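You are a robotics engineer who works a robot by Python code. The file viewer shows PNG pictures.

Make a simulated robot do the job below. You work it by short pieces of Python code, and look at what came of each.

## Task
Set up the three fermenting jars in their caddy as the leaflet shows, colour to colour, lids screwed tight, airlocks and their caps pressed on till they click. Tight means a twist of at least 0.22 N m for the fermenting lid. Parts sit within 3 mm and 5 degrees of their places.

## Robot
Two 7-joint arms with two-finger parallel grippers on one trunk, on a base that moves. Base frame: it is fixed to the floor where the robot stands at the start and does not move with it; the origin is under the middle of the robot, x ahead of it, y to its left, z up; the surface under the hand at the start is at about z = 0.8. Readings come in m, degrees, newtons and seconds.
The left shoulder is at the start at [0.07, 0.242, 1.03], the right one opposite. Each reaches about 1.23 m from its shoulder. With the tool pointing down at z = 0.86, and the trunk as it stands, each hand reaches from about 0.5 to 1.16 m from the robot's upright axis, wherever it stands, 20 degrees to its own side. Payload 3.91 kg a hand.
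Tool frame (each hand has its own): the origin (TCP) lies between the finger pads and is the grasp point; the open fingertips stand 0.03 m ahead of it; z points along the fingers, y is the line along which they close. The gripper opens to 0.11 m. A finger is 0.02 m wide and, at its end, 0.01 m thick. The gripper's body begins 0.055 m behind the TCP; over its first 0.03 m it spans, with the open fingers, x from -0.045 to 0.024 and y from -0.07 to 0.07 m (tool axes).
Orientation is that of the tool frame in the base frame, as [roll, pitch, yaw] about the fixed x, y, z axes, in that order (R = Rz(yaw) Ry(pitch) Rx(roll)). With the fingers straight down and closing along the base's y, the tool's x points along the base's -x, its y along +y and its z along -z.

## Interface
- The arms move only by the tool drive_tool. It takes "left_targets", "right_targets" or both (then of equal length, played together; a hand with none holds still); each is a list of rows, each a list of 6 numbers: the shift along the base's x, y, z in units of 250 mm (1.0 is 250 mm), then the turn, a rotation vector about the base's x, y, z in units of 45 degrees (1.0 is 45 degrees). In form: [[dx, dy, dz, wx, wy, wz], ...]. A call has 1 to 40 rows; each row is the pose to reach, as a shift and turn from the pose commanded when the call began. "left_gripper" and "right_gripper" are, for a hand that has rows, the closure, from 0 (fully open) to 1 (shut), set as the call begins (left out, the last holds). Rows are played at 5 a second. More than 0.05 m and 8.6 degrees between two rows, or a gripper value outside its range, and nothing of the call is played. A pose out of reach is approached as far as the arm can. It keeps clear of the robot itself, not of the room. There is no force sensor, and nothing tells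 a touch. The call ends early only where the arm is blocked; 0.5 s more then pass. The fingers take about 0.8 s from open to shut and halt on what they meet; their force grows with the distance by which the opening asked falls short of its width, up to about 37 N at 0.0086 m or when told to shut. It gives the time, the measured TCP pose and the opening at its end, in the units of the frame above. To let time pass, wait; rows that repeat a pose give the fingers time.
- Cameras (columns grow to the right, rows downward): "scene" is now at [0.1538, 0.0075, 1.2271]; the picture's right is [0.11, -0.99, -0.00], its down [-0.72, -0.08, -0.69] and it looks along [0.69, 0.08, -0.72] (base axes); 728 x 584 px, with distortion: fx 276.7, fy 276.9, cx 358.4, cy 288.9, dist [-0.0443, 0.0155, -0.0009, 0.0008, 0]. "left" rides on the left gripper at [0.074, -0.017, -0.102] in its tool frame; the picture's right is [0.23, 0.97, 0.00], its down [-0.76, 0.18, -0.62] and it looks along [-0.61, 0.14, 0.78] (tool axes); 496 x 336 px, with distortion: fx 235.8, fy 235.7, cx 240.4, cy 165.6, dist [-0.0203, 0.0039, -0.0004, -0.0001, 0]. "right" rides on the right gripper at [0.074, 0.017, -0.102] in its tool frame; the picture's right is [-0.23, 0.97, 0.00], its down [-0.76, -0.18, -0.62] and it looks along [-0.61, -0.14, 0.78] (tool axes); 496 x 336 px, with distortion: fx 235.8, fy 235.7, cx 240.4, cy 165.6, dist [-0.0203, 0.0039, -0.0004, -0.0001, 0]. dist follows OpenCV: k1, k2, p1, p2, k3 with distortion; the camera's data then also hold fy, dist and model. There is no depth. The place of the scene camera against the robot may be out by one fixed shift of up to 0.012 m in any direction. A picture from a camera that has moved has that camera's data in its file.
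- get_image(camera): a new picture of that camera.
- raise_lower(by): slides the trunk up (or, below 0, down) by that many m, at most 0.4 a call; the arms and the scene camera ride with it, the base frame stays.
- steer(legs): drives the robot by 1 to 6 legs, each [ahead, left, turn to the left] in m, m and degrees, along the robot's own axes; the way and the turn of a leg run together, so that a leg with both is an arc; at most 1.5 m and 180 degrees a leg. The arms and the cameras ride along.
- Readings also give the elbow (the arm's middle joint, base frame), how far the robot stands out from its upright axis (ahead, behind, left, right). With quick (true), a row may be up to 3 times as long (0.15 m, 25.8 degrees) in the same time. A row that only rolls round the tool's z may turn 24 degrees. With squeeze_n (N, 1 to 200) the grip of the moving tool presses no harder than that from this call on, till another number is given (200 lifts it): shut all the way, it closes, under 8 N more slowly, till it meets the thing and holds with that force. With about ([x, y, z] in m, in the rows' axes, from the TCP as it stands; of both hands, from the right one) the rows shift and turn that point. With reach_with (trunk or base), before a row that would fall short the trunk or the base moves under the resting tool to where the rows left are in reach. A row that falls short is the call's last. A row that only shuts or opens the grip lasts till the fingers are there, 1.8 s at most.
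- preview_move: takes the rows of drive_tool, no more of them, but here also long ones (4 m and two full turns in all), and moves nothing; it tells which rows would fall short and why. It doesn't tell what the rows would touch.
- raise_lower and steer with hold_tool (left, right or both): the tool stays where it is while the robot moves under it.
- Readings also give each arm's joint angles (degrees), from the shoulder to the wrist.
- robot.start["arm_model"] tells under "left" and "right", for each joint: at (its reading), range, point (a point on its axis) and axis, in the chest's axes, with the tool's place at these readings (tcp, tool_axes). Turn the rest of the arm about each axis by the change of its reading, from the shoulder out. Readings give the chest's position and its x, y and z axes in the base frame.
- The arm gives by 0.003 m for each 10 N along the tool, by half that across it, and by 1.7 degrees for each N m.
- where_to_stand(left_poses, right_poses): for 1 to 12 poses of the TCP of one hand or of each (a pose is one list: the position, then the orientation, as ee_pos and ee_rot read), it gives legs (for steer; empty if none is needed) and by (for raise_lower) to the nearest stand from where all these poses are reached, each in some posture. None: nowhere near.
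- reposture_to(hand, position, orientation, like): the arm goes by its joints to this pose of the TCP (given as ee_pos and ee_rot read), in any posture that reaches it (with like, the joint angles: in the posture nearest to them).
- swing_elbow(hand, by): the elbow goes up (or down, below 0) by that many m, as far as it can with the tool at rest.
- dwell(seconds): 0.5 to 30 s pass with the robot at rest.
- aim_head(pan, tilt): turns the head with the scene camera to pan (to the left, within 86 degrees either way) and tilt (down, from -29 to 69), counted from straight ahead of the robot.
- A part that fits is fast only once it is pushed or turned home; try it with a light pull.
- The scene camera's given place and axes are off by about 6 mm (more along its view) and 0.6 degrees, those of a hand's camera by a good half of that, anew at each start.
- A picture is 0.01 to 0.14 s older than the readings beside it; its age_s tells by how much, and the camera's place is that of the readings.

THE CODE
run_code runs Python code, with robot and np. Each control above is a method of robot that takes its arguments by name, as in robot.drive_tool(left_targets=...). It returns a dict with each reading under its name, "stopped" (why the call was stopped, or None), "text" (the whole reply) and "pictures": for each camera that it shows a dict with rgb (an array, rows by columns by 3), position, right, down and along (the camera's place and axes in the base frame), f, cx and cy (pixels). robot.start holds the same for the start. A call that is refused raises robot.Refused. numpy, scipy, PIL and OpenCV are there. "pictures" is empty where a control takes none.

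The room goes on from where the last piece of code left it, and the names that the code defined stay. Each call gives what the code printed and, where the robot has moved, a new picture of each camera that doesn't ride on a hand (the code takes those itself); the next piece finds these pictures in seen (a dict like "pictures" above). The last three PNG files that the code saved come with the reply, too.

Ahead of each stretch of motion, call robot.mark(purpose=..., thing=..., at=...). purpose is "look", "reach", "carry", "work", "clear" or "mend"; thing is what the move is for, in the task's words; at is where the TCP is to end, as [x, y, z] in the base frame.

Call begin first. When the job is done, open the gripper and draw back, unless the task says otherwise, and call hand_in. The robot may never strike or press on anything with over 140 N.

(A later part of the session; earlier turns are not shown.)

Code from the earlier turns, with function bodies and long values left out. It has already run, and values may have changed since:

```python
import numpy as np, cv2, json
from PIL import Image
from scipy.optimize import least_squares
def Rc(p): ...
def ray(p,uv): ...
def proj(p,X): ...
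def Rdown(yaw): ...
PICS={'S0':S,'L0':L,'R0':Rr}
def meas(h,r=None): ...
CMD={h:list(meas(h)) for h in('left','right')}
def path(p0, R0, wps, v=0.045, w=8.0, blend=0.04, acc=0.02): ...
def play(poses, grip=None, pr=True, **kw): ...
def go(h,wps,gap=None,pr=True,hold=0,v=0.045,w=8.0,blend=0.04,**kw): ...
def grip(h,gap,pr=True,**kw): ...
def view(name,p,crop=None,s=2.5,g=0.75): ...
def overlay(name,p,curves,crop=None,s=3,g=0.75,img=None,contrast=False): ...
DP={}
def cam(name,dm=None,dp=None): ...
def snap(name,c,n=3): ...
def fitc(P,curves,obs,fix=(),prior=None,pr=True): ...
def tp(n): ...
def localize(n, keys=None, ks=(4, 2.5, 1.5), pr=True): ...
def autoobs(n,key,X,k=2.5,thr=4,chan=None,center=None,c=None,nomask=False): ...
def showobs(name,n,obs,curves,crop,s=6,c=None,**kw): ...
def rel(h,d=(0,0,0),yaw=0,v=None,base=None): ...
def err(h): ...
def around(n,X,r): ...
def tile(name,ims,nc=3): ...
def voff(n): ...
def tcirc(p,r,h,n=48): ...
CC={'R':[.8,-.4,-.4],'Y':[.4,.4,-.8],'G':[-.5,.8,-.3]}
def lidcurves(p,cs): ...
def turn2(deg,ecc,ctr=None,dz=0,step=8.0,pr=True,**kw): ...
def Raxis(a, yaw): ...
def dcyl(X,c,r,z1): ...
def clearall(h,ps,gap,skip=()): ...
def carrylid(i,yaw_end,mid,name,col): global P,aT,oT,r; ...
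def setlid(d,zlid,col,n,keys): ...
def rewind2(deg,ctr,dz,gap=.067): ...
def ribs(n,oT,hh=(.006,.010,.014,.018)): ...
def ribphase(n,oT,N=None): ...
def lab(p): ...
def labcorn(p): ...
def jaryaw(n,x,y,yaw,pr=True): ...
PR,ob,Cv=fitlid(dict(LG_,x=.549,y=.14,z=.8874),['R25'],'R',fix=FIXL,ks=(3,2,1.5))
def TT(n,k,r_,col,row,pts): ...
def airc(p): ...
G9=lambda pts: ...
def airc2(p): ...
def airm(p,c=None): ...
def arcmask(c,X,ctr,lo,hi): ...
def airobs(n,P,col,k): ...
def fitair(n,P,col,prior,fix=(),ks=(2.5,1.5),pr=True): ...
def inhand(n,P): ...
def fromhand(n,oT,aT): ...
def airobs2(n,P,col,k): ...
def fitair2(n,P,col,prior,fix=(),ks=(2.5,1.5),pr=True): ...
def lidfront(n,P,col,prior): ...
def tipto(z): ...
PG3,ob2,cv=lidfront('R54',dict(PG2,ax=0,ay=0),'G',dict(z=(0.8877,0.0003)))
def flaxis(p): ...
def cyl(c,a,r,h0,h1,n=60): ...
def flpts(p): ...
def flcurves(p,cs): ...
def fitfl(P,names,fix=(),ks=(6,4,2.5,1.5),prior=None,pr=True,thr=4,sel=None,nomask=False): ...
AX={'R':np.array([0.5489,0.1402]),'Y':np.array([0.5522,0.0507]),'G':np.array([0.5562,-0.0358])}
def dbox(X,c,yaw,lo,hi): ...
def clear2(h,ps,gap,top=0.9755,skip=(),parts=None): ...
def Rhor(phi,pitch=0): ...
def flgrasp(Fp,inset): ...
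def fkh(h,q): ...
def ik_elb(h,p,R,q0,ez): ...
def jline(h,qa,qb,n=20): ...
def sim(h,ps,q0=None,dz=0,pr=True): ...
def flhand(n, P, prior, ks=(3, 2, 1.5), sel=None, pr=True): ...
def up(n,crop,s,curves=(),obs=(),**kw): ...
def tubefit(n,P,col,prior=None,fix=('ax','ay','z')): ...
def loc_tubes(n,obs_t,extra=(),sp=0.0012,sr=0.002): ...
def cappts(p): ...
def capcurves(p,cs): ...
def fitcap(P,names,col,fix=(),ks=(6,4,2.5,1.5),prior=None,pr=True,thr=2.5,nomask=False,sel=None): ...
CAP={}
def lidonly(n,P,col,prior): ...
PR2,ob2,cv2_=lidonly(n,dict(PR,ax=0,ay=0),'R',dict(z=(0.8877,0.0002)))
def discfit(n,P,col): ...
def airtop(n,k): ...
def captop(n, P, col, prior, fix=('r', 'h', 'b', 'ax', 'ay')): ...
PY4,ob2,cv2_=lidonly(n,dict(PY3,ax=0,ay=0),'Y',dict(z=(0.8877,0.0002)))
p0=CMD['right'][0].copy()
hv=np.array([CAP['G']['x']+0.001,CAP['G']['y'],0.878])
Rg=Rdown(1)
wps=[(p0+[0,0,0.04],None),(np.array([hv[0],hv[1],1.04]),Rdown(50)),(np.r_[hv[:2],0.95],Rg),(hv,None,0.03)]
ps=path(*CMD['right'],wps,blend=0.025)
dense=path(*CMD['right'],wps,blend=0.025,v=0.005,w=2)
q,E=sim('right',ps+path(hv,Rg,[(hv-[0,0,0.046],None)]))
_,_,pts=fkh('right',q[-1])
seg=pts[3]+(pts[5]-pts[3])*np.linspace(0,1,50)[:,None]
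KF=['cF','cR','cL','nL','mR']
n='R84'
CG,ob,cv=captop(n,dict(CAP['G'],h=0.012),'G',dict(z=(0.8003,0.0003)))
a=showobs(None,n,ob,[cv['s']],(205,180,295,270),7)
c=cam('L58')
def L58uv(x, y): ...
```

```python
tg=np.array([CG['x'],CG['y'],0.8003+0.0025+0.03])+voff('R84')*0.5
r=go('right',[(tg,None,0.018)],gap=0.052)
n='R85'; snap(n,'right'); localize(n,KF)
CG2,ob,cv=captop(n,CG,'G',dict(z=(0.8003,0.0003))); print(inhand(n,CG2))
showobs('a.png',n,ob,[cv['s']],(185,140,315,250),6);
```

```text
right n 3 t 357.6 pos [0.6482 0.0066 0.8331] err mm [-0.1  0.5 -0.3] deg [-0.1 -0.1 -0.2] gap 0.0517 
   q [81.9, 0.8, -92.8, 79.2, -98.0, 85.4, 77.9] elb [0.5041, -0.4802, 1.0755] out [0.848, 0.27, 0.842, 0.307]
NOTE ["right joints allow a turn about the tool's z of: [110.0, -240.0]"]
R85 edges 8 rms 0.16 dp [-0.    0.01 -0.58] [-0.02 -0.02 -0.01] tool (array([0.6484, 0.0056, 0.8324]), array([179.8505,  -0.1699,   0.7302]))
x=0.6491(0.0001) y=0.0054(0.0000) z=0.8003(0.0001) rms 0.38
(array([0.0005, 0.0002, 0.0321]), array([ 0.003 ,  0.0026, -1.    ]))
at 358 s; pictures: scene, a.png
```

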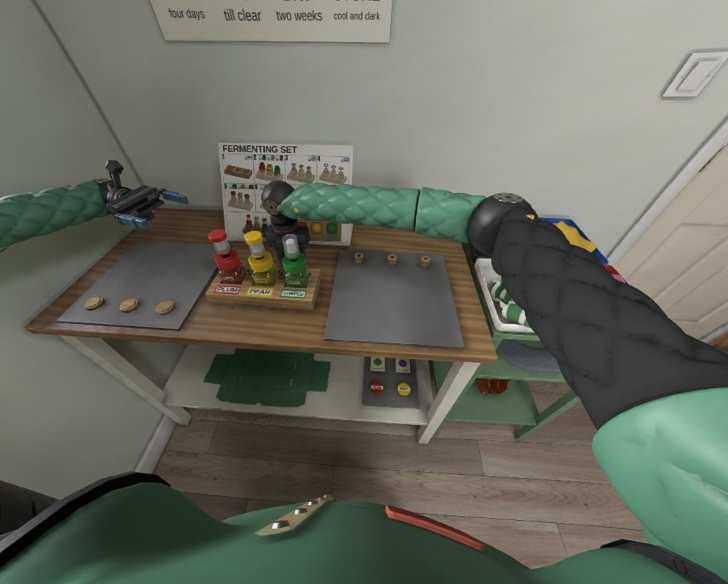

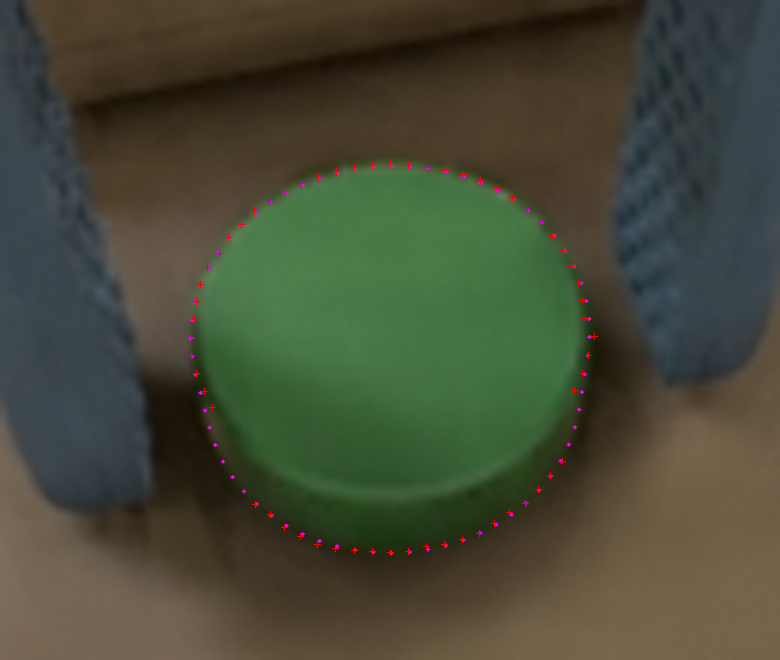

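```python
r=play({'right':[tuple(CMD['right'])]},{'right':1.0},squeeze_n=7)
assert 0.037<r['right_finger_gap']<0.042
n='R86'; snap(n,'right'); DP[n]=DP['R85'].copy()
CG3,ob,cv=captop(n,CG2,'G',dict(z=(0.8003,0.0004),ax=(0,0.7),ay=(0,0.7)),fix=('r','h','b')); oC,aC=inhand(n,CG3); print(oC,aC)
AX['G']=np.array([0.5558,-0.0363])
p0=CMD['right'][0].copy(); hv=np.r_[AX['G'],0.9755+0.005+oC[2]]+[-0.0005,0.0003,0.0]
wps=[(np.r_[p0[:2],1.045],None),(hv+[0,0,0.03],Rdown(15)),(hv,None,0.015)]
ps=path(*CMD['right'],wps,blend=0.035); dense=path(*CMD['right'],wps,blend=0.035,v=0.005); clear2('right',dense[5:],0.04,top=0.979)
X=np.array([a+R@[0,0,0.0325] for a,R in dense]); print([round(dcyl(X,AX[k],0.0172+0.02,0.9755),4) for k in 'GYR'])
robot.mark(purpose='carry',thing='green airlock cap',at=list(hv-[0,0,0.014]))
r=play({'right':ps},{'right':1.0},squeeze_n=200)
n='R87'; snap(n,'right'); localize(n,['cF','cR','cN','nL','nN','p2F','p1F','p2R','l2N','l2R','l1N','l1L','l1R','l2L'])
C1=dict(CG3,**fromhand(n,oC,aC))
C2,obc,cvc=captop(n,C1,'G',dict(z=(C1['z'],0.0003),ax=(C1['ax'],.5),ay=(C1['ay'],.5)),fix=('r','h','b')); print(C1['x'],C1['y'],inhand(n,C2))
PG4,ob2,cv2_=lidonly(n,dict(PG3,ax=0,ay=0),'G',dict(z=(0.8877,0.0002)))
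AGd,ob3=discfit(n,dict(x=AX['G'][0],y=AX['G'][1],z=0.9033,ax=0,ay=0),'G')
showobs('b.png',n,obc+ob2+ob3,[cvc['s'],cv2_['s'],airm(AGd)['cb'],airm(AGd)['rim']],(205,155,300,295),6); view('a.png',PICS[n],s=2.2)
```

```text
right n 1 t 359.0 pos [0.6481 0.0057 0.8334] err mm [-0.2 -0.4 -0. ] deg [-0.1  0.1 -0.1] gap 0.0401 
   q [81.9, 0.8, -92.7, 79.1, -97.8, 85.4, 77.7] elb [0.5066, -0.4779, 1.074] out [0.85, 0.27, 0.842, 0.307]
NOTE ["right joints allow a turn about the tool's z of: [110.0, -240.0]"]
x=0.6487(0.0002) y=0.0051(0.0001) z=0.7999(0.0002) ax=-0.1173(0.3525) ay=-0.0202(0.3394) rms 0.52
[0.0001 0.0003 0.0325] [-0.0014 -0.0013 -1.    ]
   body [('lidG', 20.4), ('lidY', 23.0), ('airG', 31.0)]
   cam [('leaf', 87.2), ('airG', 129.7), ('lidG', 130.2)]
   wrist [('airG', 40.4), ('airY', 44.4), ('lidG', 68.7)]
   fing [('airG', 4.8), ('table', 33.0), ('caddy', 35.0)]
[np.float64(0.005), np.float64(0.0495), np.float64(0.1297)]
right n 11 t 361.6 pos [ 0.5556 -0.0378  1.0116] err mm [ 0.3 -1.8 -1.4] deg [-0.12  0.07  0.1 ] gap 0.0395 
   q [91.0, 7.1, -84.9, 97.6, -88.9, 94.8, 75.3] elb [0.5115, -0.5413, 1.1643] out [0.795, 0.27, 0.842, 0.331]
NOTE ["right joints allow a turn about the tool's z of: [100.0, -240.0]"]
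R87 edges 78 rms 0.39 dp [-0.11  1.06  0.76] [-0.09  0.12  0.  ] tool (array([ 0.5556, -0.0371,  1.0121]), array([179.8605,   0.1883,  15.0555]))
x=0.5550(0.0002) y=-0.0373(0.0001) z=0.9787(0.0003) ax=-0.1913(0.2477) ay=-0.2344(0.2997) rms 0.51
0.5557362029049768 -0.03744609192285289 (array([-0.0005, -0.0001,  0.0335]), array([-0.0064, -0.0019, -1.    ]))
x=0.5559(0.0001) y=-0.0364(0.0001) z=0.8877(0.0001) rms 0.23
x=0.5556(0.0001) y=-0.0365(0.0001) rms 0.15
at 362 s; pictures: scene, b.png, a.png
```

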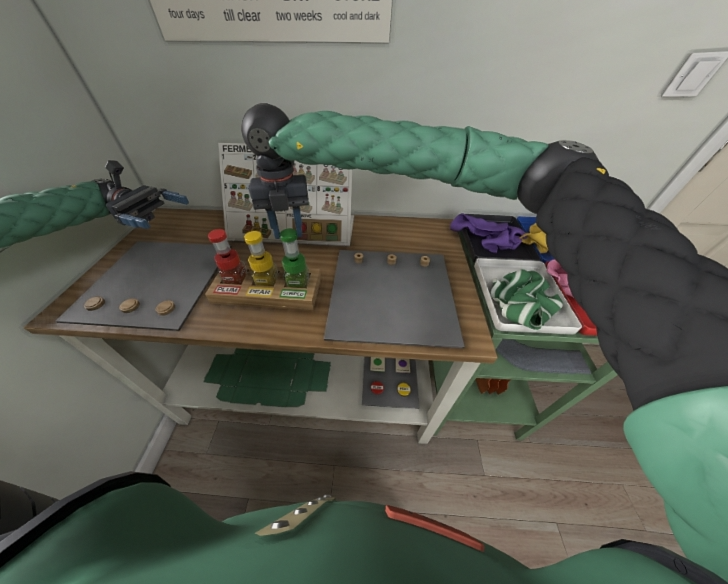

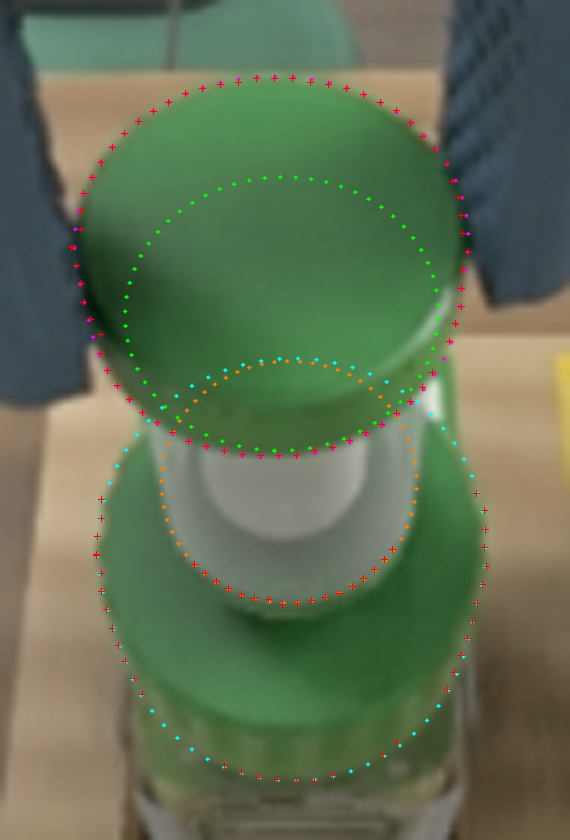

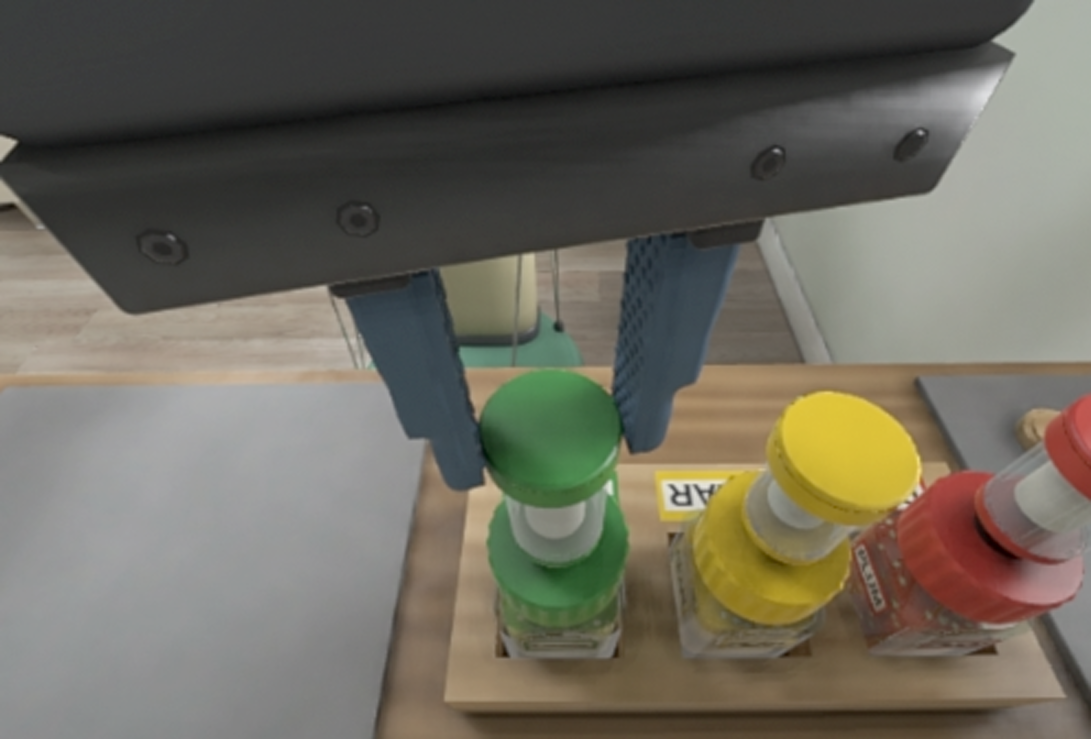

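```python
C2,obc,cvc=captop(n,C1,'G',dict(z=(C1['z'],0.00008),ax=(C1['ax'],.3),ay=(C1['ay'],.3)),fix=('r','h','b')); oC,aC=inhand('R87',C2); print(oC,aC)
r=go('right',[rel('right',(0.0002,0.0002,-0.003),v=0.006)],pr=False); print(err('right'))
n='R88'; KG=['cF','cR','cN','nL','nN','p2F','p1F','p2R','l2N','l2R','l1N','l1L','l1R','l2L']; snap(n,'right'); localize(n,KG)
C1=dict(C2,**fromhand(n,oC,aC)); print({k:round(float(v),4) for k,v in C1.items()})
PG4,ob2,cv2_=lidonly(n,dict(PG3,ax=0,ay=0),'G',dict(z=(0.8877,0.0002)))
AGd,ob3=discfit(n,dict(x=AX['G'][0],y=AX['G'][1],z=0.9033,ax=0,ay=0),'G')
```

```text
x=0.5555(0.0001) y=-0.0372(0.0001) z=0.9796(0.0000) ax=-0.2124(0.1453) ay=-0.1367(0.1823) rms 0.49
[-0.     -0.      0.0326] [-0.0046 -0.0018 -1.    ]
NOTE ["right joints allow a turn about the tool's z of: [100.0, -240.0]"]
[ 0.2    -0.1     0.6728]
R88 edges 87 rms 0.4 dp [0.44 0.68 0.1 ] [-0.1   0.06  0.01] tool (array([ 0.5561, -0.0362,  1.0104]), array([179.8186,   0.1227,  15.085 ]))
{'x': 0.5561, 'y': -0.0363, 'z': 0.9778, 'ax': -0.2357, 'ay': -0.211, 'r': 0.02, 'h': 0.012, 'b': 0.001}
x=0.5558(0.0001) y=-0.0362(0.0001) z=0.8877(0.0001) rms 0.29
x=0.5557(0.0001) y=-0.0362(0.0001) rms 0.11
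at 362 s; pictures: scene
```

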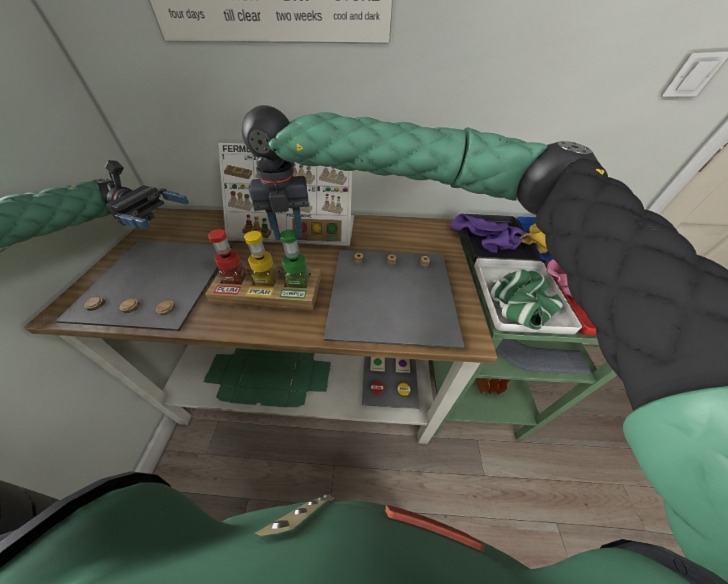

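```python
d=np.array([-0.0002,0.0001]); z0=C1['z']-0.0007; b=CMD['right'][0].copy()
robot.mark(purpose='work',thing='green airlock cap',at=[0.5557,-0.0362,0.9988])
z=0.971; r=go('right',[tipto(z)+(0.005,)],pr=False); e=err('right'); print(z,np.round(e,1),round(z+e[2]/1e3,4))
assert e[2]<2.5
z=0.9575; r=go('right',[tipto(z)+(0.006,)],pr=False); e=err('right'); print(z,np.round(e,1),round(z+e[2]/1e3,4))
n='R89'; snap(n,'right'); localize(n,KG); print(fromhand(n,oC,aC)); snap('L59','left')
assert abs(fromhand(n,oC,aC)['z']-0.9663)<0.001
z=0.9695; r=go('right',[tipto(z)+(0.008,)],pr=False); e=err('right'); print(z,np.round(e,1),round(z+e[2]/1e3,4))
n='R90'; snap(n,'right'); localize(n,KG); print(fromhand(n,oC,aC)); snap('L60','left')
tile('a.png',[overlay(None,cam(n),[],(205,155,300,310),4) for n in ('R89','R90')]+[up(n,(255,200,320,305),5.8) for n in ('L59','L60')],4)
```

```text
NOTE ["right joints allow a turn about the tool's z of: [90.0, -240.0]"]
0.971 [ 0.7 -0.9 -0.5] 0.9705
NOTE ["right joints allow a turn about the tool's z of: [100.0, -240.0]"]
0.9575 [ 0.1  0.2 11.3] 0.9688
R89 edges 87 rms 0.4 dp [ 0.34  0.15 -0.12] [-0.13  0.06  0.03] tool (array([ 0.5557, -0.0361,  1.0005]), array([179.8377,  -0.2697,  14.98  ]))
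{'x': np.float64(0.555814794617943), 'y': np.float64(-0.03619353839735533), 'z': np.float64(0.9679157347013269), 'ax': np.float64(-0.11623416628876966), 'ay': np.float64(-0.5847104361862572)}
Traceback (most recent call last):
  File "code172", line 7, in <module>
    assert abs(fromhand(n,oC,aC)['z']-0.9663)<0.001
           ^^^^^^^^^^^^^^^^^^^^^^^^^^^^^^^^^^^^^^^^
AssertionError
at 364 s; pictures: scene
```

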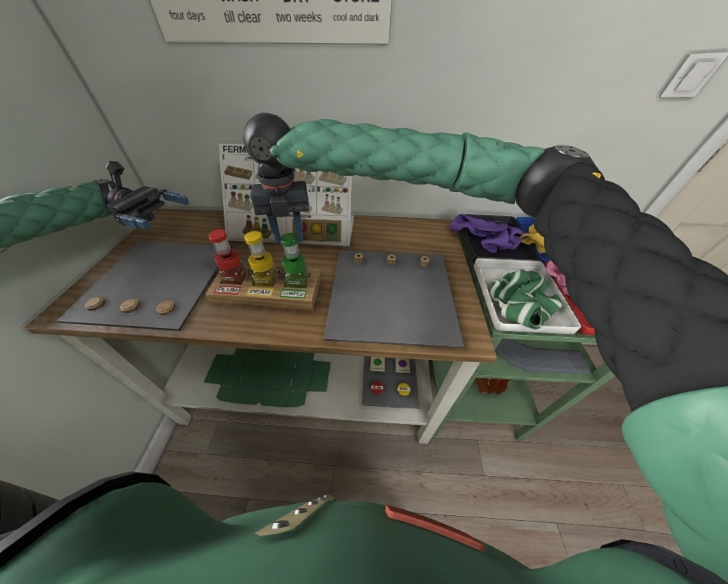

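```python
ims=[]
for n,k,Pl in (('R75','R',PR2),('R82','Y',PY4),('R89','G',PG4)):
    c=cam(n); t,R=c['tool']
    P_,ob2,cv2_=lidonly(n,dict(Pl,ax=0,ay=0),k,dict(z=(0.8877,0.0001)))
    A_,ob3=discfit(n,dict(x=P_['x'],y=P_['y'],z=0.9033,ax=0,ay=0),k)
    Cc=dict(x=P_['x'],y=P_['y'],z=0.9665,ax=0,ay=0,r=0.02,h=0.012,b=0.001)
    Cc,obc,cvc=captop(n,Cc,k,dict(x=(P_['x'],0.0001),y=(P_['y'],0.0001)))
    print(k,'tool z',t[2].round(4),'cap z',round(Cc['z'],4),'disc-lid along view',np.round((R.T@np.array([A_['x']-P_['x'],A_['y']-P_['y'],0]))*1e3,2))
    ims.append(showobs(None,n,obc+ob2+ob3,[cvc['s'],cv2_['s'],airm(A_)['cb']],(205,155,300,295),5))
tile('a.png',ims,3)
Image.fromarray(up('L59',(245,180,325,305),9)).save('b.png')
```

```text
x=0.5477(0.0001) y=0.1405(0.0001) z=0.8877(0.0000) rms 0.43
x=0.5483(0.0001) y=0.1403(0.0001) rms 0.10
x=0.5478(0.0001) y=0.1405(0.0000) z=0.9671(0.0001) rms 0.47
R tool z 0.9974 cap z 0.9671 disc-lid along view [-0.62 -0.2  -0.  ]
x=0.5513(0.0001) y=0.0507(0.0001) z=0.8877(0.0000) rms 0.40
x=0.5512(0.0001) y=0.0505(0.0001) rms 0.15
x=0.5514(0.0001) y=0.0507(0.0001) z=0.9663(0.0001) rms 0.55
Y tool z 0.9986 cap z 0.9663 disc-lid along view [-0.04 -0.22 -0.  ]
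x=0.5558(0.0001) y=-0.0362(0.0001) z=0.8877(0.0000) rms 0.31
x=0.5551(0.0001) y=-0.0362(0.0001) rms 0.19
x=0.5556(0.0001) y=-0.0362(0.0000) z=0.9678(0.0002) rms 0.46
G tool z 1.0005 cap z 0.9678 disc-lid along view [-0.65 -0.21 -0.  ]
at 364 s; pictures: a.png, b.png
```

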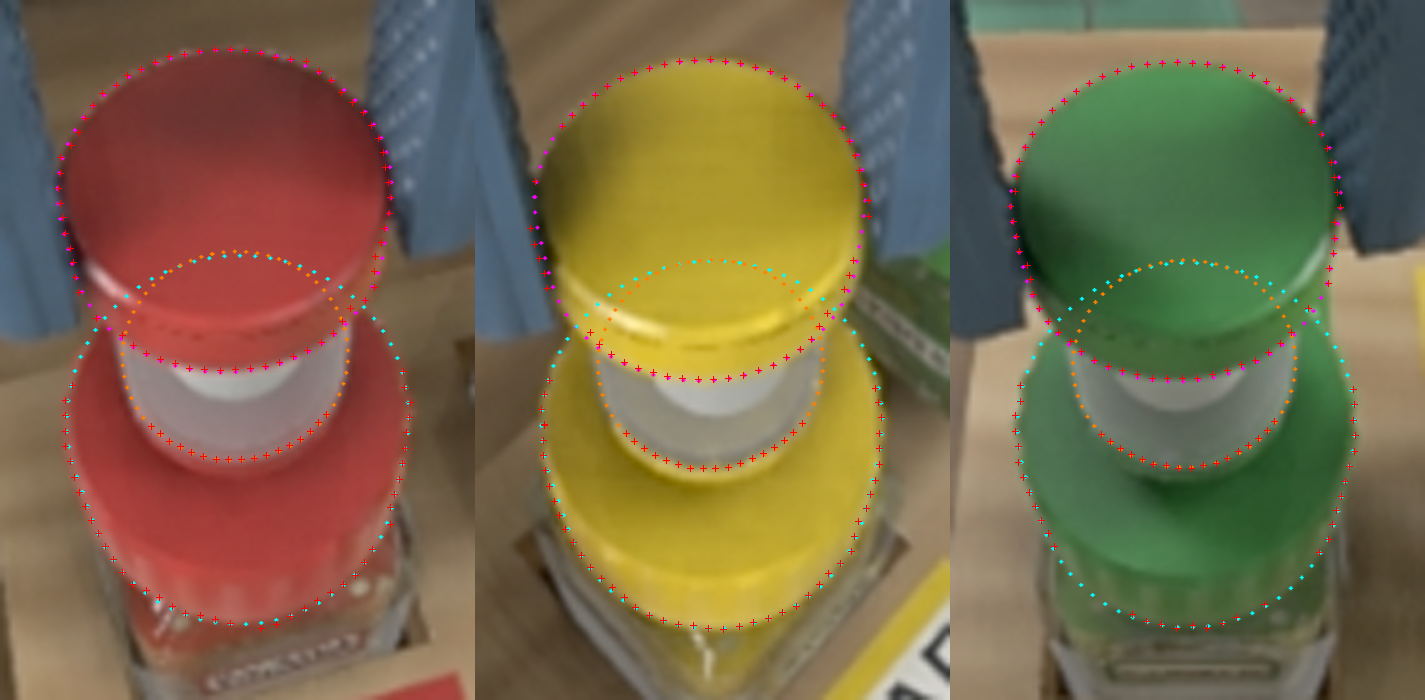

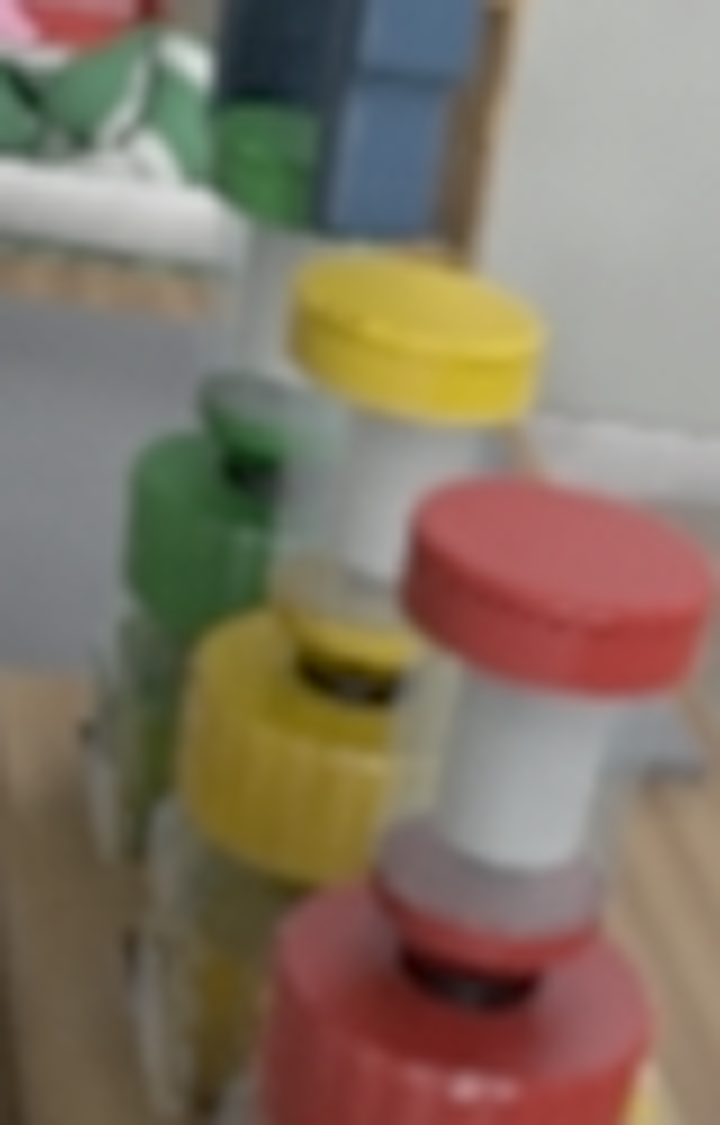

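```python
z=0.9715; r=go('right',[tipto(z)+(0.008,)],pr=False); e=err('right'); print(z,np.round(e,1),round(z+e[2]/1e3,4))
n='R90'; snap(n,'right'); localize(n,KG); print(fromhand(n,oC,aC)); snap('L60','left')
tile('a.png',[overlay(None,cam(n),[],(205,155,300,310),4) for n in ('R89','R90')]+[up(n,(255,200,320,305),5.8) for n in ('L59','L60')],4)
def shift(na,nb,box):
    x0,y0,x1,y1=box; A=PICS[na]['rgb'][::-1,::-1].astype(np.float32); B=PICS[nb]['rgb'][::-1,::-1].astype(np.float32)
    def f(d):
        Mw=np.float32([[1,0,-d[0]],[0,1,-d[1]]]); from scipy.ndimage import map_coordinates
        yy,xx=np.mgrid[y0:y1,x0:x1]; return np.concatenate([(map_coordinates(B[...,k],[yy+d[1],xx+d[0]],order=1)-A[y0:y1,x0:x1,k]).ravel() for k in range(3)])
    return np.round(least_squares(f,[0.1,0.1],diff_step=None,x_scale=1,loss='soft_l1',f_scale=5).x,2)
print('green cap',shift('L59','L60',(291,283,302,296)),'green lid',shift('L59','L60',(296,238,308,260)),'yellow cap',shift('L59','L60',(264,256,294,278)),'red cap',shift('L59','L60',(246,226,280,250)))
```

```text
NOTE ["right joints allow a turn about the tool's z of: [90.0, -240.0]"]
0.9715 [-0.3 -0.2 -1.7] 0.9698
R90 edges 81 rms 0.37 dp [-0.02  0.2   0.77] [-0.1   0.07 -0.  ] tool (array([ 0.5555, -0.0362,  1.0041]), array([179.8118,   0.0019,  15.0533]))
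{'x': np.float64(0.5554965887686314), 'y': np.float64(-0.03627527876265666), 'z': np.float64(0.9715221620758919), 'ax': np.float64(-0.21095661474250552), 'ay': np.float64(-0.3293536255295991)}
green cap [-0.7   1.84] green lid [-0.66 -0.2 ] yellow cap [ 0.26 -0.44] red cap [ 0.16 -0.44]
at 365 s; pictures: scene, a.png
```

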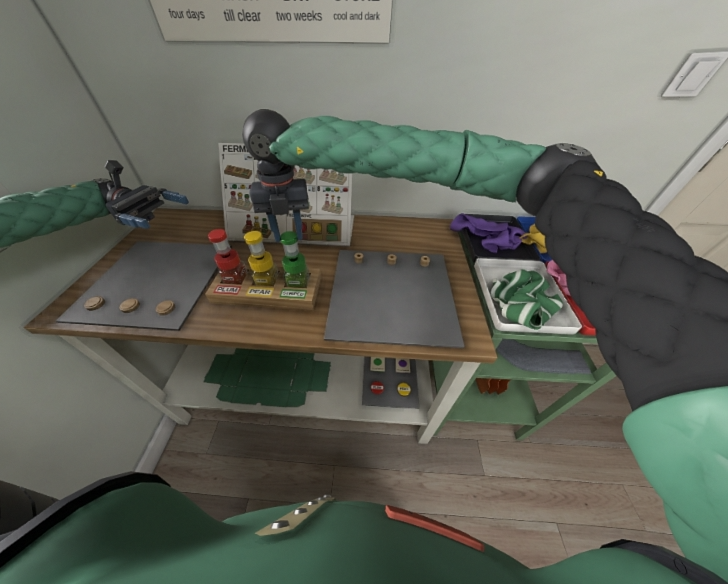

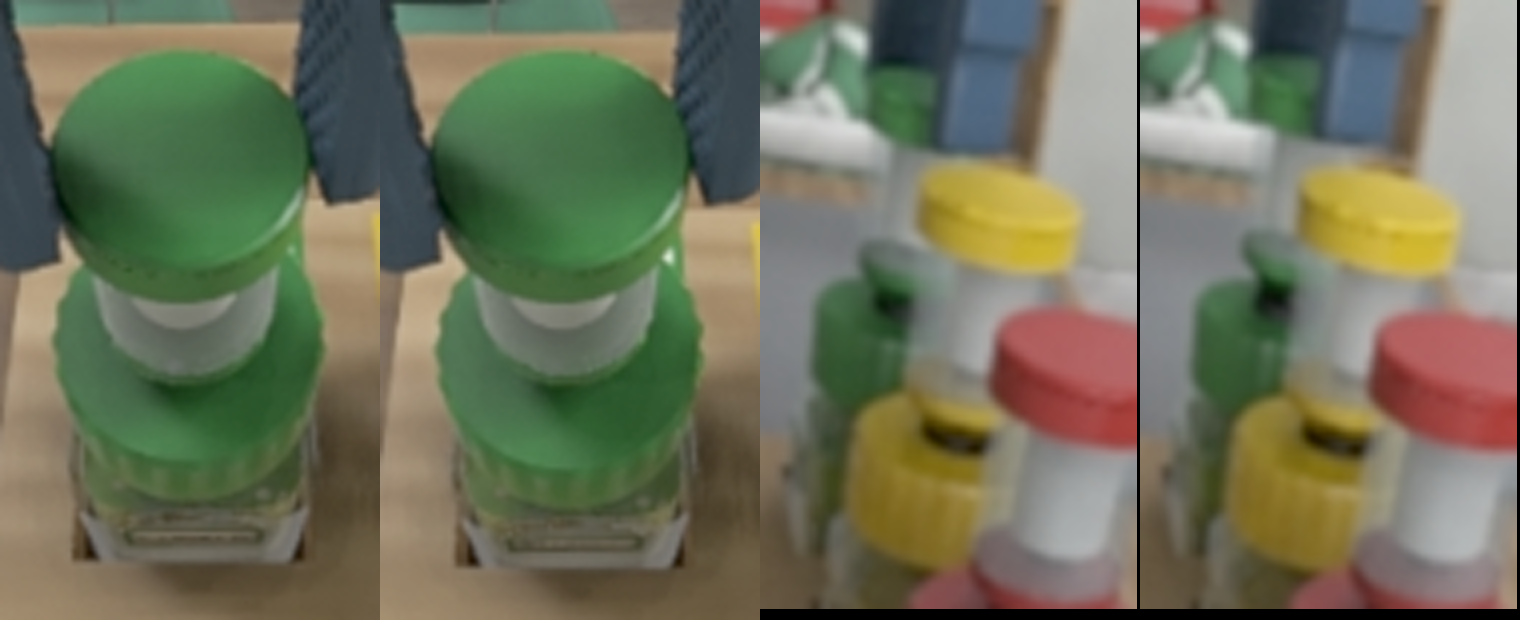

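```python
def stackfit(n,k,keys=('cb','b','rim'),show=True):
    c=cam(n); P=dict(x=AX[k][0],y=AX[k][1],z=0.8877,dz=0.0156)
    def cv(p):
        L=dict(PR,x=p['x'],y=p['y'],z=p['z'],ax=0,ay=0); o=airm(dict(x=p['x'],y=p['y'],z=p['z']+p['dz'],ax=0,ay=0)); o['lid']=lidcurves(L,{n:c})[n+'s']; return o
    for kk in (3,2,1.5):
        Cv=cv(P); A=dict(x=P['x'],y=P['y'],z=P['z']+P['dz'],ax=0,ay=0)
        ob=[o for o in airobs2(n,A,k,kk) if o[1] in keys]
        o=autoobs(n,'lid',Cv['lid'],kk,3,CC[k]); H=cv2.convexHull(proj(c,np.vstack([Cv['rim'],Cv['b']])).astype(np.float32))
        pts=np.array([q for q in o[2] if cv2.pointPolygonTest(H,(float(q[0]),float(q[1])),True)<-2]); ob.append((n,'lid',pts))
        P=fitc(P,cv,ob,prior=dict(z=(0.8877,0.0005)),pr=False)
    print(n,k,{a:round(b*1e3,2) for a,b in P.items()},[(o[1],len(o[2])) for o in ob])
    return showobs(None,n,ob,[cv(P)[a] for a in ('lid',)+tuple(keys)],around(n,np.r_[AX[k],0.935],62),3.5)
ims=[stackfit(n,k) for n,k in (('R48','R'),('R68','R'),('R68','G'),('R70','G'),('R74','Y'),('R74','G'),('R76','Y'),('R76','G'))]
ims+=[stackfit(n,k,keys=('cb','b')) for n,k in (('R87','Y'),('R89','Y'),('R80','G'),('R83','G'))]
tile('a.png',ims,4)
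```

```text
R48 R {'x': 548.65, 'y': 139.96, 'z': 887.44, 'dz': 16.22} [('cb', 17), ('b', 16), ('rim', 25), ('lid', 61)]
R68 R {'x': 548.54, 'y': 139.68, 'z': 887.69, 'dz': 16.72} [('cb', 17), ('b', 2), ('rim', 25), ('lid', 55)]
R68 G {'x': 555.56, 'y': -36.4, 'z': 887.55, 'dz': 15.83} [('cb', 17), ('b', 7), ('rim', 26), ('lid', 42)]
R70 G {'x': 555.49, 'y': -36.32, 'z': 887.49, 'dz': 16.2} [('cb', 17), ('b', 13), ('rim', 26), ('lid', 49)]
R74 Y {'x': 551.39, 'y': 50.62, 'z': 887.69, 'dz': 16.04} [('cb', 17), ('b', 16), ('rim', 26), ('lid', 50)]
R74 G {'x': 555.06, 'y': -36.06, 'z': 887.61, 'dz': 15.82} [('cb', 17), ('b', 14), ('rim', 20), ('lid', 44)]
R76 Y {'x': 551.4, 'y': 50.61, 'z': 887.67, 'dz': 16.0} [('cb', 17), ('b', 16), ('rim', 26), ('lid', 53)]
R76 G {'x': 555.16, 'y': -35.96, 'z': 887.55, 'dz': 15.87} [('cb', 18), ('b', 18), ('rim', 13), ('lid', 43)]
R87 Y {'x': 552.5, 'y': 49.94, 'z': 887.72, 'dz': 15.81} [('cb', 17), ('b', 13), ('lid', 50)]
R89 Y {'x': 552.53, 'y': 50.27, 'z': 887.87, 'dz': 16.22} [('cb', 17), ('b', 13), ('lid', 54)]
R80 G {'x': 555.44, 'y': -35.89, 'z': 887.64, 'dz': 15.94} [('cb', 12), ('b', 9), ('lid', 27)]
R83 G {'x': 555.49, 'y': -35.73, 'z': 887.66, 'dz': 15.95} [('cb', 12), ('b', 9), ('lid', 25)]
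at 365 s; pictures: a.png
```

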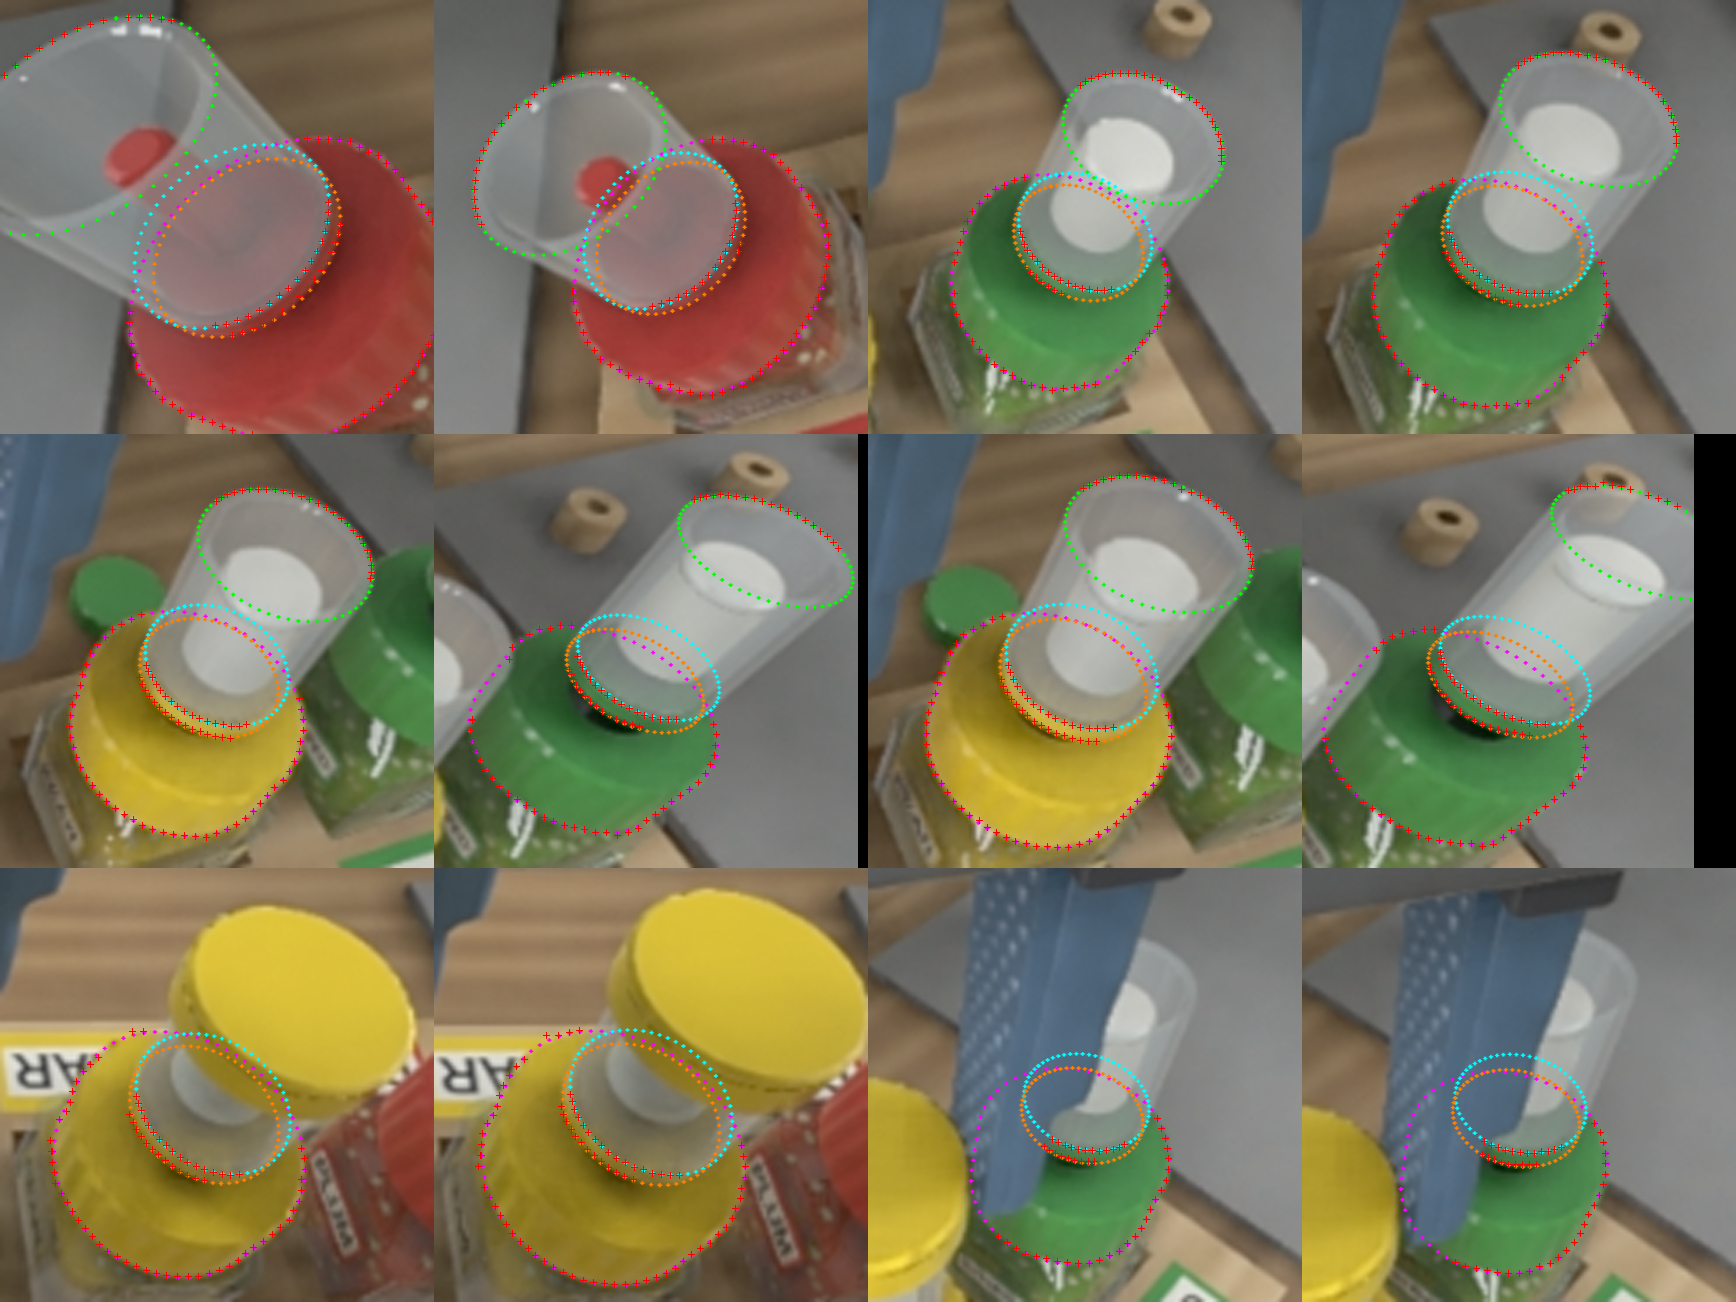

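```python
for n in ('R88','R89','R90'): stackfit(n,'G',keys=('cb',))
for n in ('R81','R82','R83'): stackfit(n,'Y',keys=('cb',))
for n in ('R74','R75','R76'): stackfit(n,'R',keys=('cb',))
for n in ('R81','R82','R83','R88','R89','R90','R74','R75','R76'):
    rd=PICS[n]['rd']; print(n,'cmd z',PICS[n]['cmd']['right'][0][2].round(4),'read',rd['right_ee_pos'],rd['right_ee_rot'],'vis',tp(n)[0][2].round(4),'chest',rd['chest position'])
print('L58->59',' green disc',shift('L58','L59',(291,255,304,266)),'lid',shift('L58','L59',(298,238,308,256)),'yellow cap',shift('L58','L59',(264,256,294,278)))
print('L59->60',' green disc',shift('L59','L60',(291,255,304,266)),'lid',shift('L59','L60',(298,238,308,256)),'yellow cap',shift('L59','L60',(264,256,294,278)))
tile('a.png',[up(n,(275,228,315,300),10) for n in ('L58','L59','L60')],3)
```

```text
R88 G {'x': 555.82, 'y': -36.14, 'z': 887.78, 'dz': 15.84} [('cb', 17), ('lid', 41)]
R89 G {'x': 555.82, 'y': -36.2, 'z': 887.83, 'dz': 17.42} [('cb', 17), ('lid', 40)]
R90 G {'x': 555.66, 'y': -36.37, 'z': 887.68, 'dz': 21.77} [('cb', 17), ('lid', 40)]
R81 Y {'x': 551.68, 'y': 50.67, 'z': 887.77, 'dz': 16.21} [('cb', 17), ('lid', 52)]
R82 Y {'x': 551.31, 'y': 50.65, 'z': 887.6, 'dz': 15.9} [('cb', 17), ('lid', 52)]
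R83 Y {'x': 551.5, 'y': 50.27, 'z': 888.08, 'dz': 16.63} [('cb', 17), ('lid', 53)]
R74 R {'x': 547.8, 'y': 140.49, 'z': 887.79, 'dz': 17.05} [('cb', 17), ('lid', 51)]
R75 R {'x': 547.71, 'y': 140.46, 'z': 887.83, 'dz': 17.26} [('cb', 17), ('lid', 50)]
R76 R {'x': 548.61, 'y': 140.05, 'z': 888.06, 'dz': 17.19} [('cb', 17), ('lid', 49)]
R81 cmd z 1.0104 read [0.5517, 0.0493, 1.0107] [-179.7, 0.2, 150.0] vis 1.0104 chest [-0.0889, -0.2594, 1.1525]
R82 cmd z 0.99 read [0.5509, 0.0498, 0.9975] [179.8, 0.3, 149.9] vis 0.9986 chest [-0.091, -0.2615, 1.1529]
R83 cmd z 1.002 read [0.5512, 0.0503, 1.0003] [179.9, 0.1, 150.1] vis 1.0005 chest [-0.0887, -0.2578, 1.1515]
R88 cmd z 1.01 read [0.5557, -0.0359, 1.0107] [179.9, 0.1, 15.1] vis 1.0104 chest [-0.0887, -0.2596, 1.1523]
R89 cmd z 0.9904 read [0.5554, -0.0355, 1.0017] [-180.0, -0.3, 14.9] vis 1.0005 chest [-0.0917, -0.2611, 1.1519]
R90 cmd z 1.0044 read [0.555, -0.0359, 1.0027] [179.8, 0.0, 15.1] vis 1.0041 chest [-0.0887, -0.2592, 1.1527]
R74 cmd z 1.0112 read [0.5483, 0.1405, 1.0105] [179.9, 0.0, 179.9] vis 1.011 chest [-0.0894, -0.2583, 1.155]
R75 cmd z 0.9893 read [0.5491, 0.14, 0.9974] [179.7, 0.0, 180.0] vis 0.9974 chest [-0.0917, -0.2578, 1.1561]
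R76 cmd z 1.0001 read [0.5481, 0.1404, 0.9972] [179.8, 0.0, 179.9] vis 0.9986 chest [-0.0882, -0.259, 1.1551]
L58->59  green disc [-0.18 -0.41] lid [-0.28 -0.58] yellow cap [0.12 0.01]
L59->60  green disc [-0.63  1.26] lid [-0.25 -0.62] yellow cap [ 0.26 -0.44]
at 365 s; pictures: a.png
```

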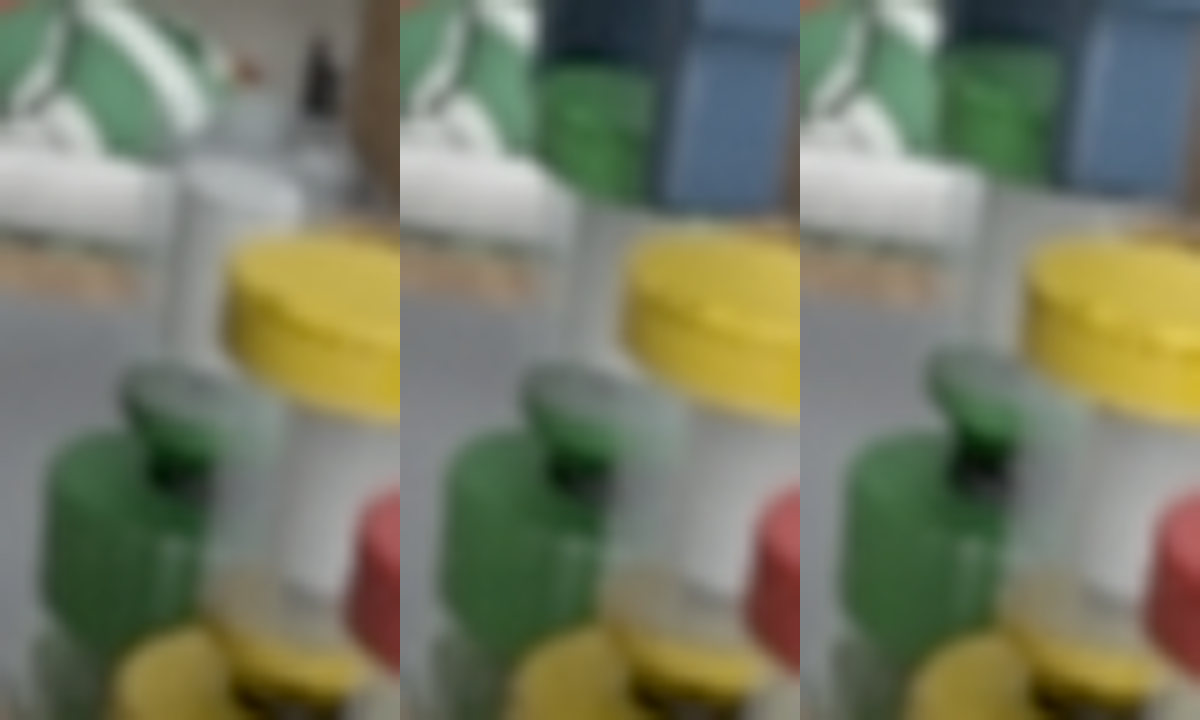

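```python
robot.mark(purpose='mend',thing='green airlock',at=[0.5557,-0.0362,0.9988])
d=np.array([-0.0001,0.0002])
for i,z in enumerate((0.9665,0.9625,0.9585)):
    r=go('right',[tipto(z)+(0.005,)],pr=False); e=err('right'); n='R9%d'%(i+1); snap(n,'right'); localize(n,KG,pr=False); f_=fromhand(n,oC,aC)
    print('cmd',z,'err',np.round(e,1),'cap',{k:round(float(v),4) for k,v in f_.items()},'force~',round((f_['z']-z)*3333,1)); stackfit(n,'G',keys=('cb',))
snap('L61','left')
tile('a.png',[overlay(None,cam(n),[],(205,155,300,310),4) for n in ('R91','R93')]+[up(n,(255,200,320,305),5.8) for n in ('L59','L61')],4)
print('L59->61 cap',shift('L59','L61',(291,283,302,296)),' green disc',shift('L59','L61',(291,255,304,266)),'lid',shift('L59','L61',(298,238,308,256)),'yellow cap',shift('L59','L61',(264,256,294,278)))
```

```text
NOTE ["right joints allow a turn about the tool's z of: [90.0, -240.0]"]
cmd 0.9665 err [-0.8  0.1  2.1] cap {'x': 0.5557, 'y': -0.036, 'z': 0.9683, 'ax': -0.294, 'ay': -0.391} force~ 6.1
R91 G {'x': 555.74, 'y': -36.22, 'z': 887.83, 'dz': 17.88} [('cb', 17), ('lid', 44)]
NOTE ["right joints allow a turn about the tool's z of: [100.0, -240.0]"]
cmd 0.9625 err [ 0.2 -0.2  4.3] cap {'x': 0.556, 'y': -0.0359, 'z': 0.9681, 'ax': -0.2097, 'ay': -0.2677} force~ 18.5
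R92 G {'x': 555.97, 'y': -36.14, 'z': 887.85, 'dz': 17.37} [('cb', 17), ('lid', 45)]
NOTE ["right joints allow a turn about the tool's z of: [100.0, -240.0]"]
cmd 0.9585 err [ 0.3 -0.2  8.3] cap {'x': 0.556, 'y': -0.036, 'z': 0.9678, 'ax': -0.178, 'ay': -0.2329} force~ 31.1
R93 G {'x': 555.94, 'y': -36.11, 'z': 887.81, 'dz': 17.47} [('cb', 17), ('lid', 43)]
L59->61 cap [ 0.08 -0.15]  green disc [ 0.05 -0.25] lid [ 0.15 -0.3 ] yellow cap [ 0.13 -0.29]
at 367 s; pictures: scene, a.png
```

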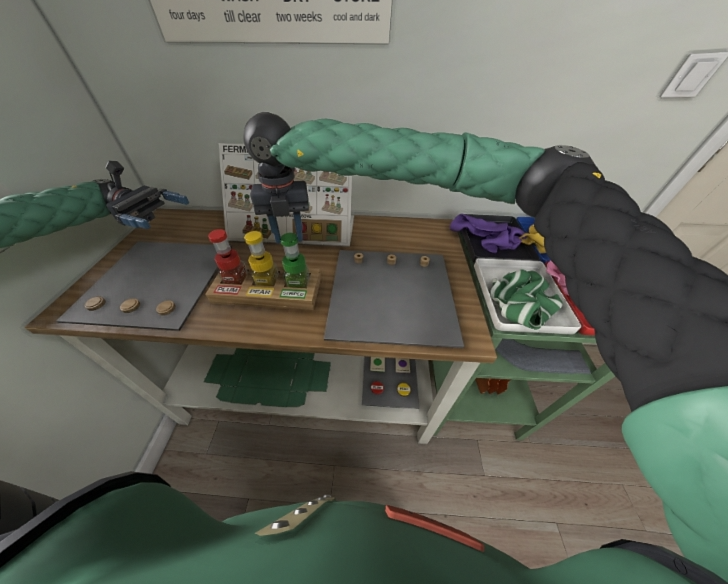

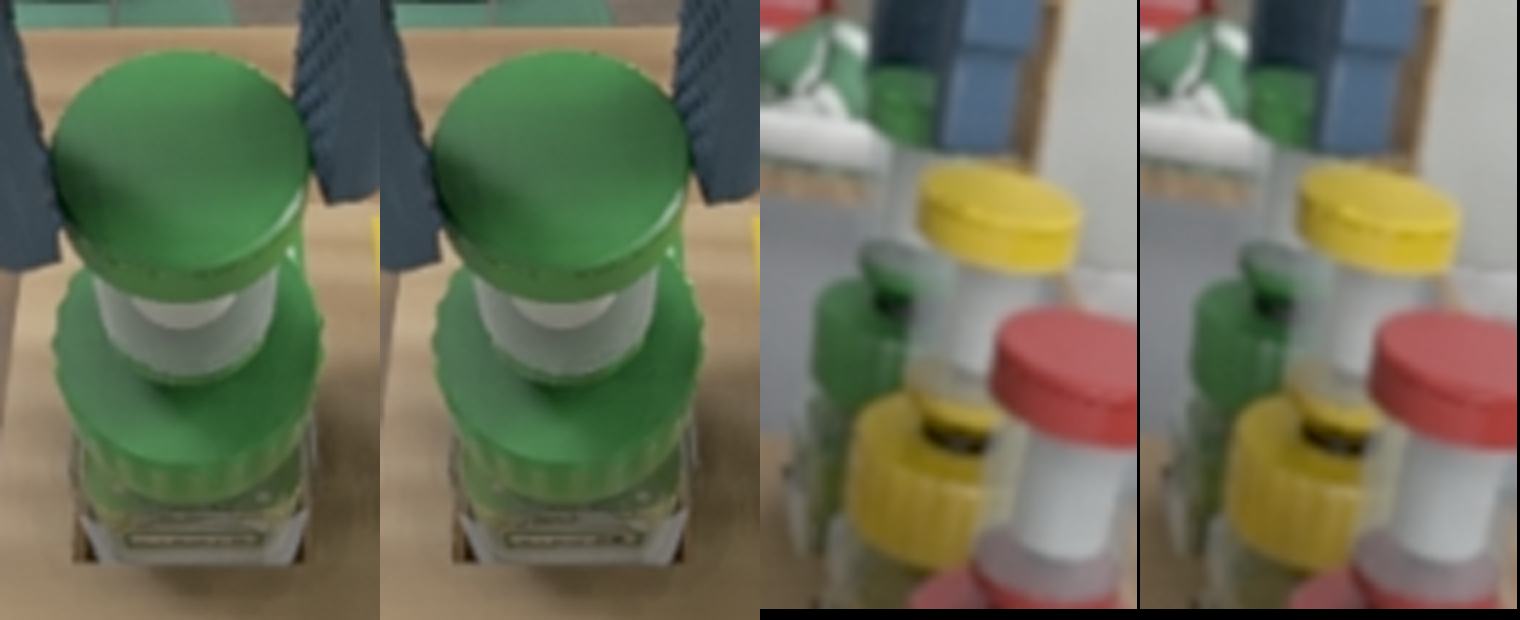

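```python
z=0.9705; r=go('right',[tipto(0.967)+(0.006,),tipto(z)+(0.002,)],blend=0.001,pr=False); e=err('right')
n='R94'; snap(n,'right'); localize(n,KG,pr=False); f_=fromhand(n,oC,aC); print('cmd',z,'err',np.round(e,1),'cap',{k:round(float(v),4) for k,v in f_.items()}); stackfit(n,'G',keys=('cb',))
snap('L62','left')
print('L61->62 cap',shift('L61','L62',(291,283,302,296)),' green disc',shift('L61','L62',(291,255,304,266)),'lid',shift('L61','L62',(298,238,308,256)),'yellow cap',shift('L61','L62',(264,256,294,278)))
ims=[]
for n in ('R88','R93','R94'):
    A=dict(x=0.5558,y=-0.0362,z=0.8877+0.01585,ax=0,ay=0); L=dict(PR,x=0.5558,y=-0.0362,z=0.8877,ax=0,ay=0)
    ims.append(overlay(None,cam(n),[airm(A)['cb'][::2],tcirc(L,0.028,0,60),tcirc(L,0.0275,0.0248,60)],around(n,np.r_[AX['G'],0.915],40),7,contrast=True))
tile('a.png',ims,3)
```

```text
NOTE ["right joints allow a turn about the tool's z of: [90.0, -240.0]"]
cmd 0.9705 err [-0.7  0.1  0.4] cap {'x': 0.5565, 'y': -0.0359, 'z': 0.9711, 'ax': -0.3038, 'ay': -0.2613}
R94 G {'x': 556.02, 'y': -36.06, 'z': 887.9, 'dz': 19.4} [('cb', 17), ('lid', 38)]
L61->62 cap [-0.43  1.56]  green disc [-0.45  0.94] lid [-0.4  -0.22] yellow cap [0.11 0.03]
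at 368 s; pictures: scene, a.png
```

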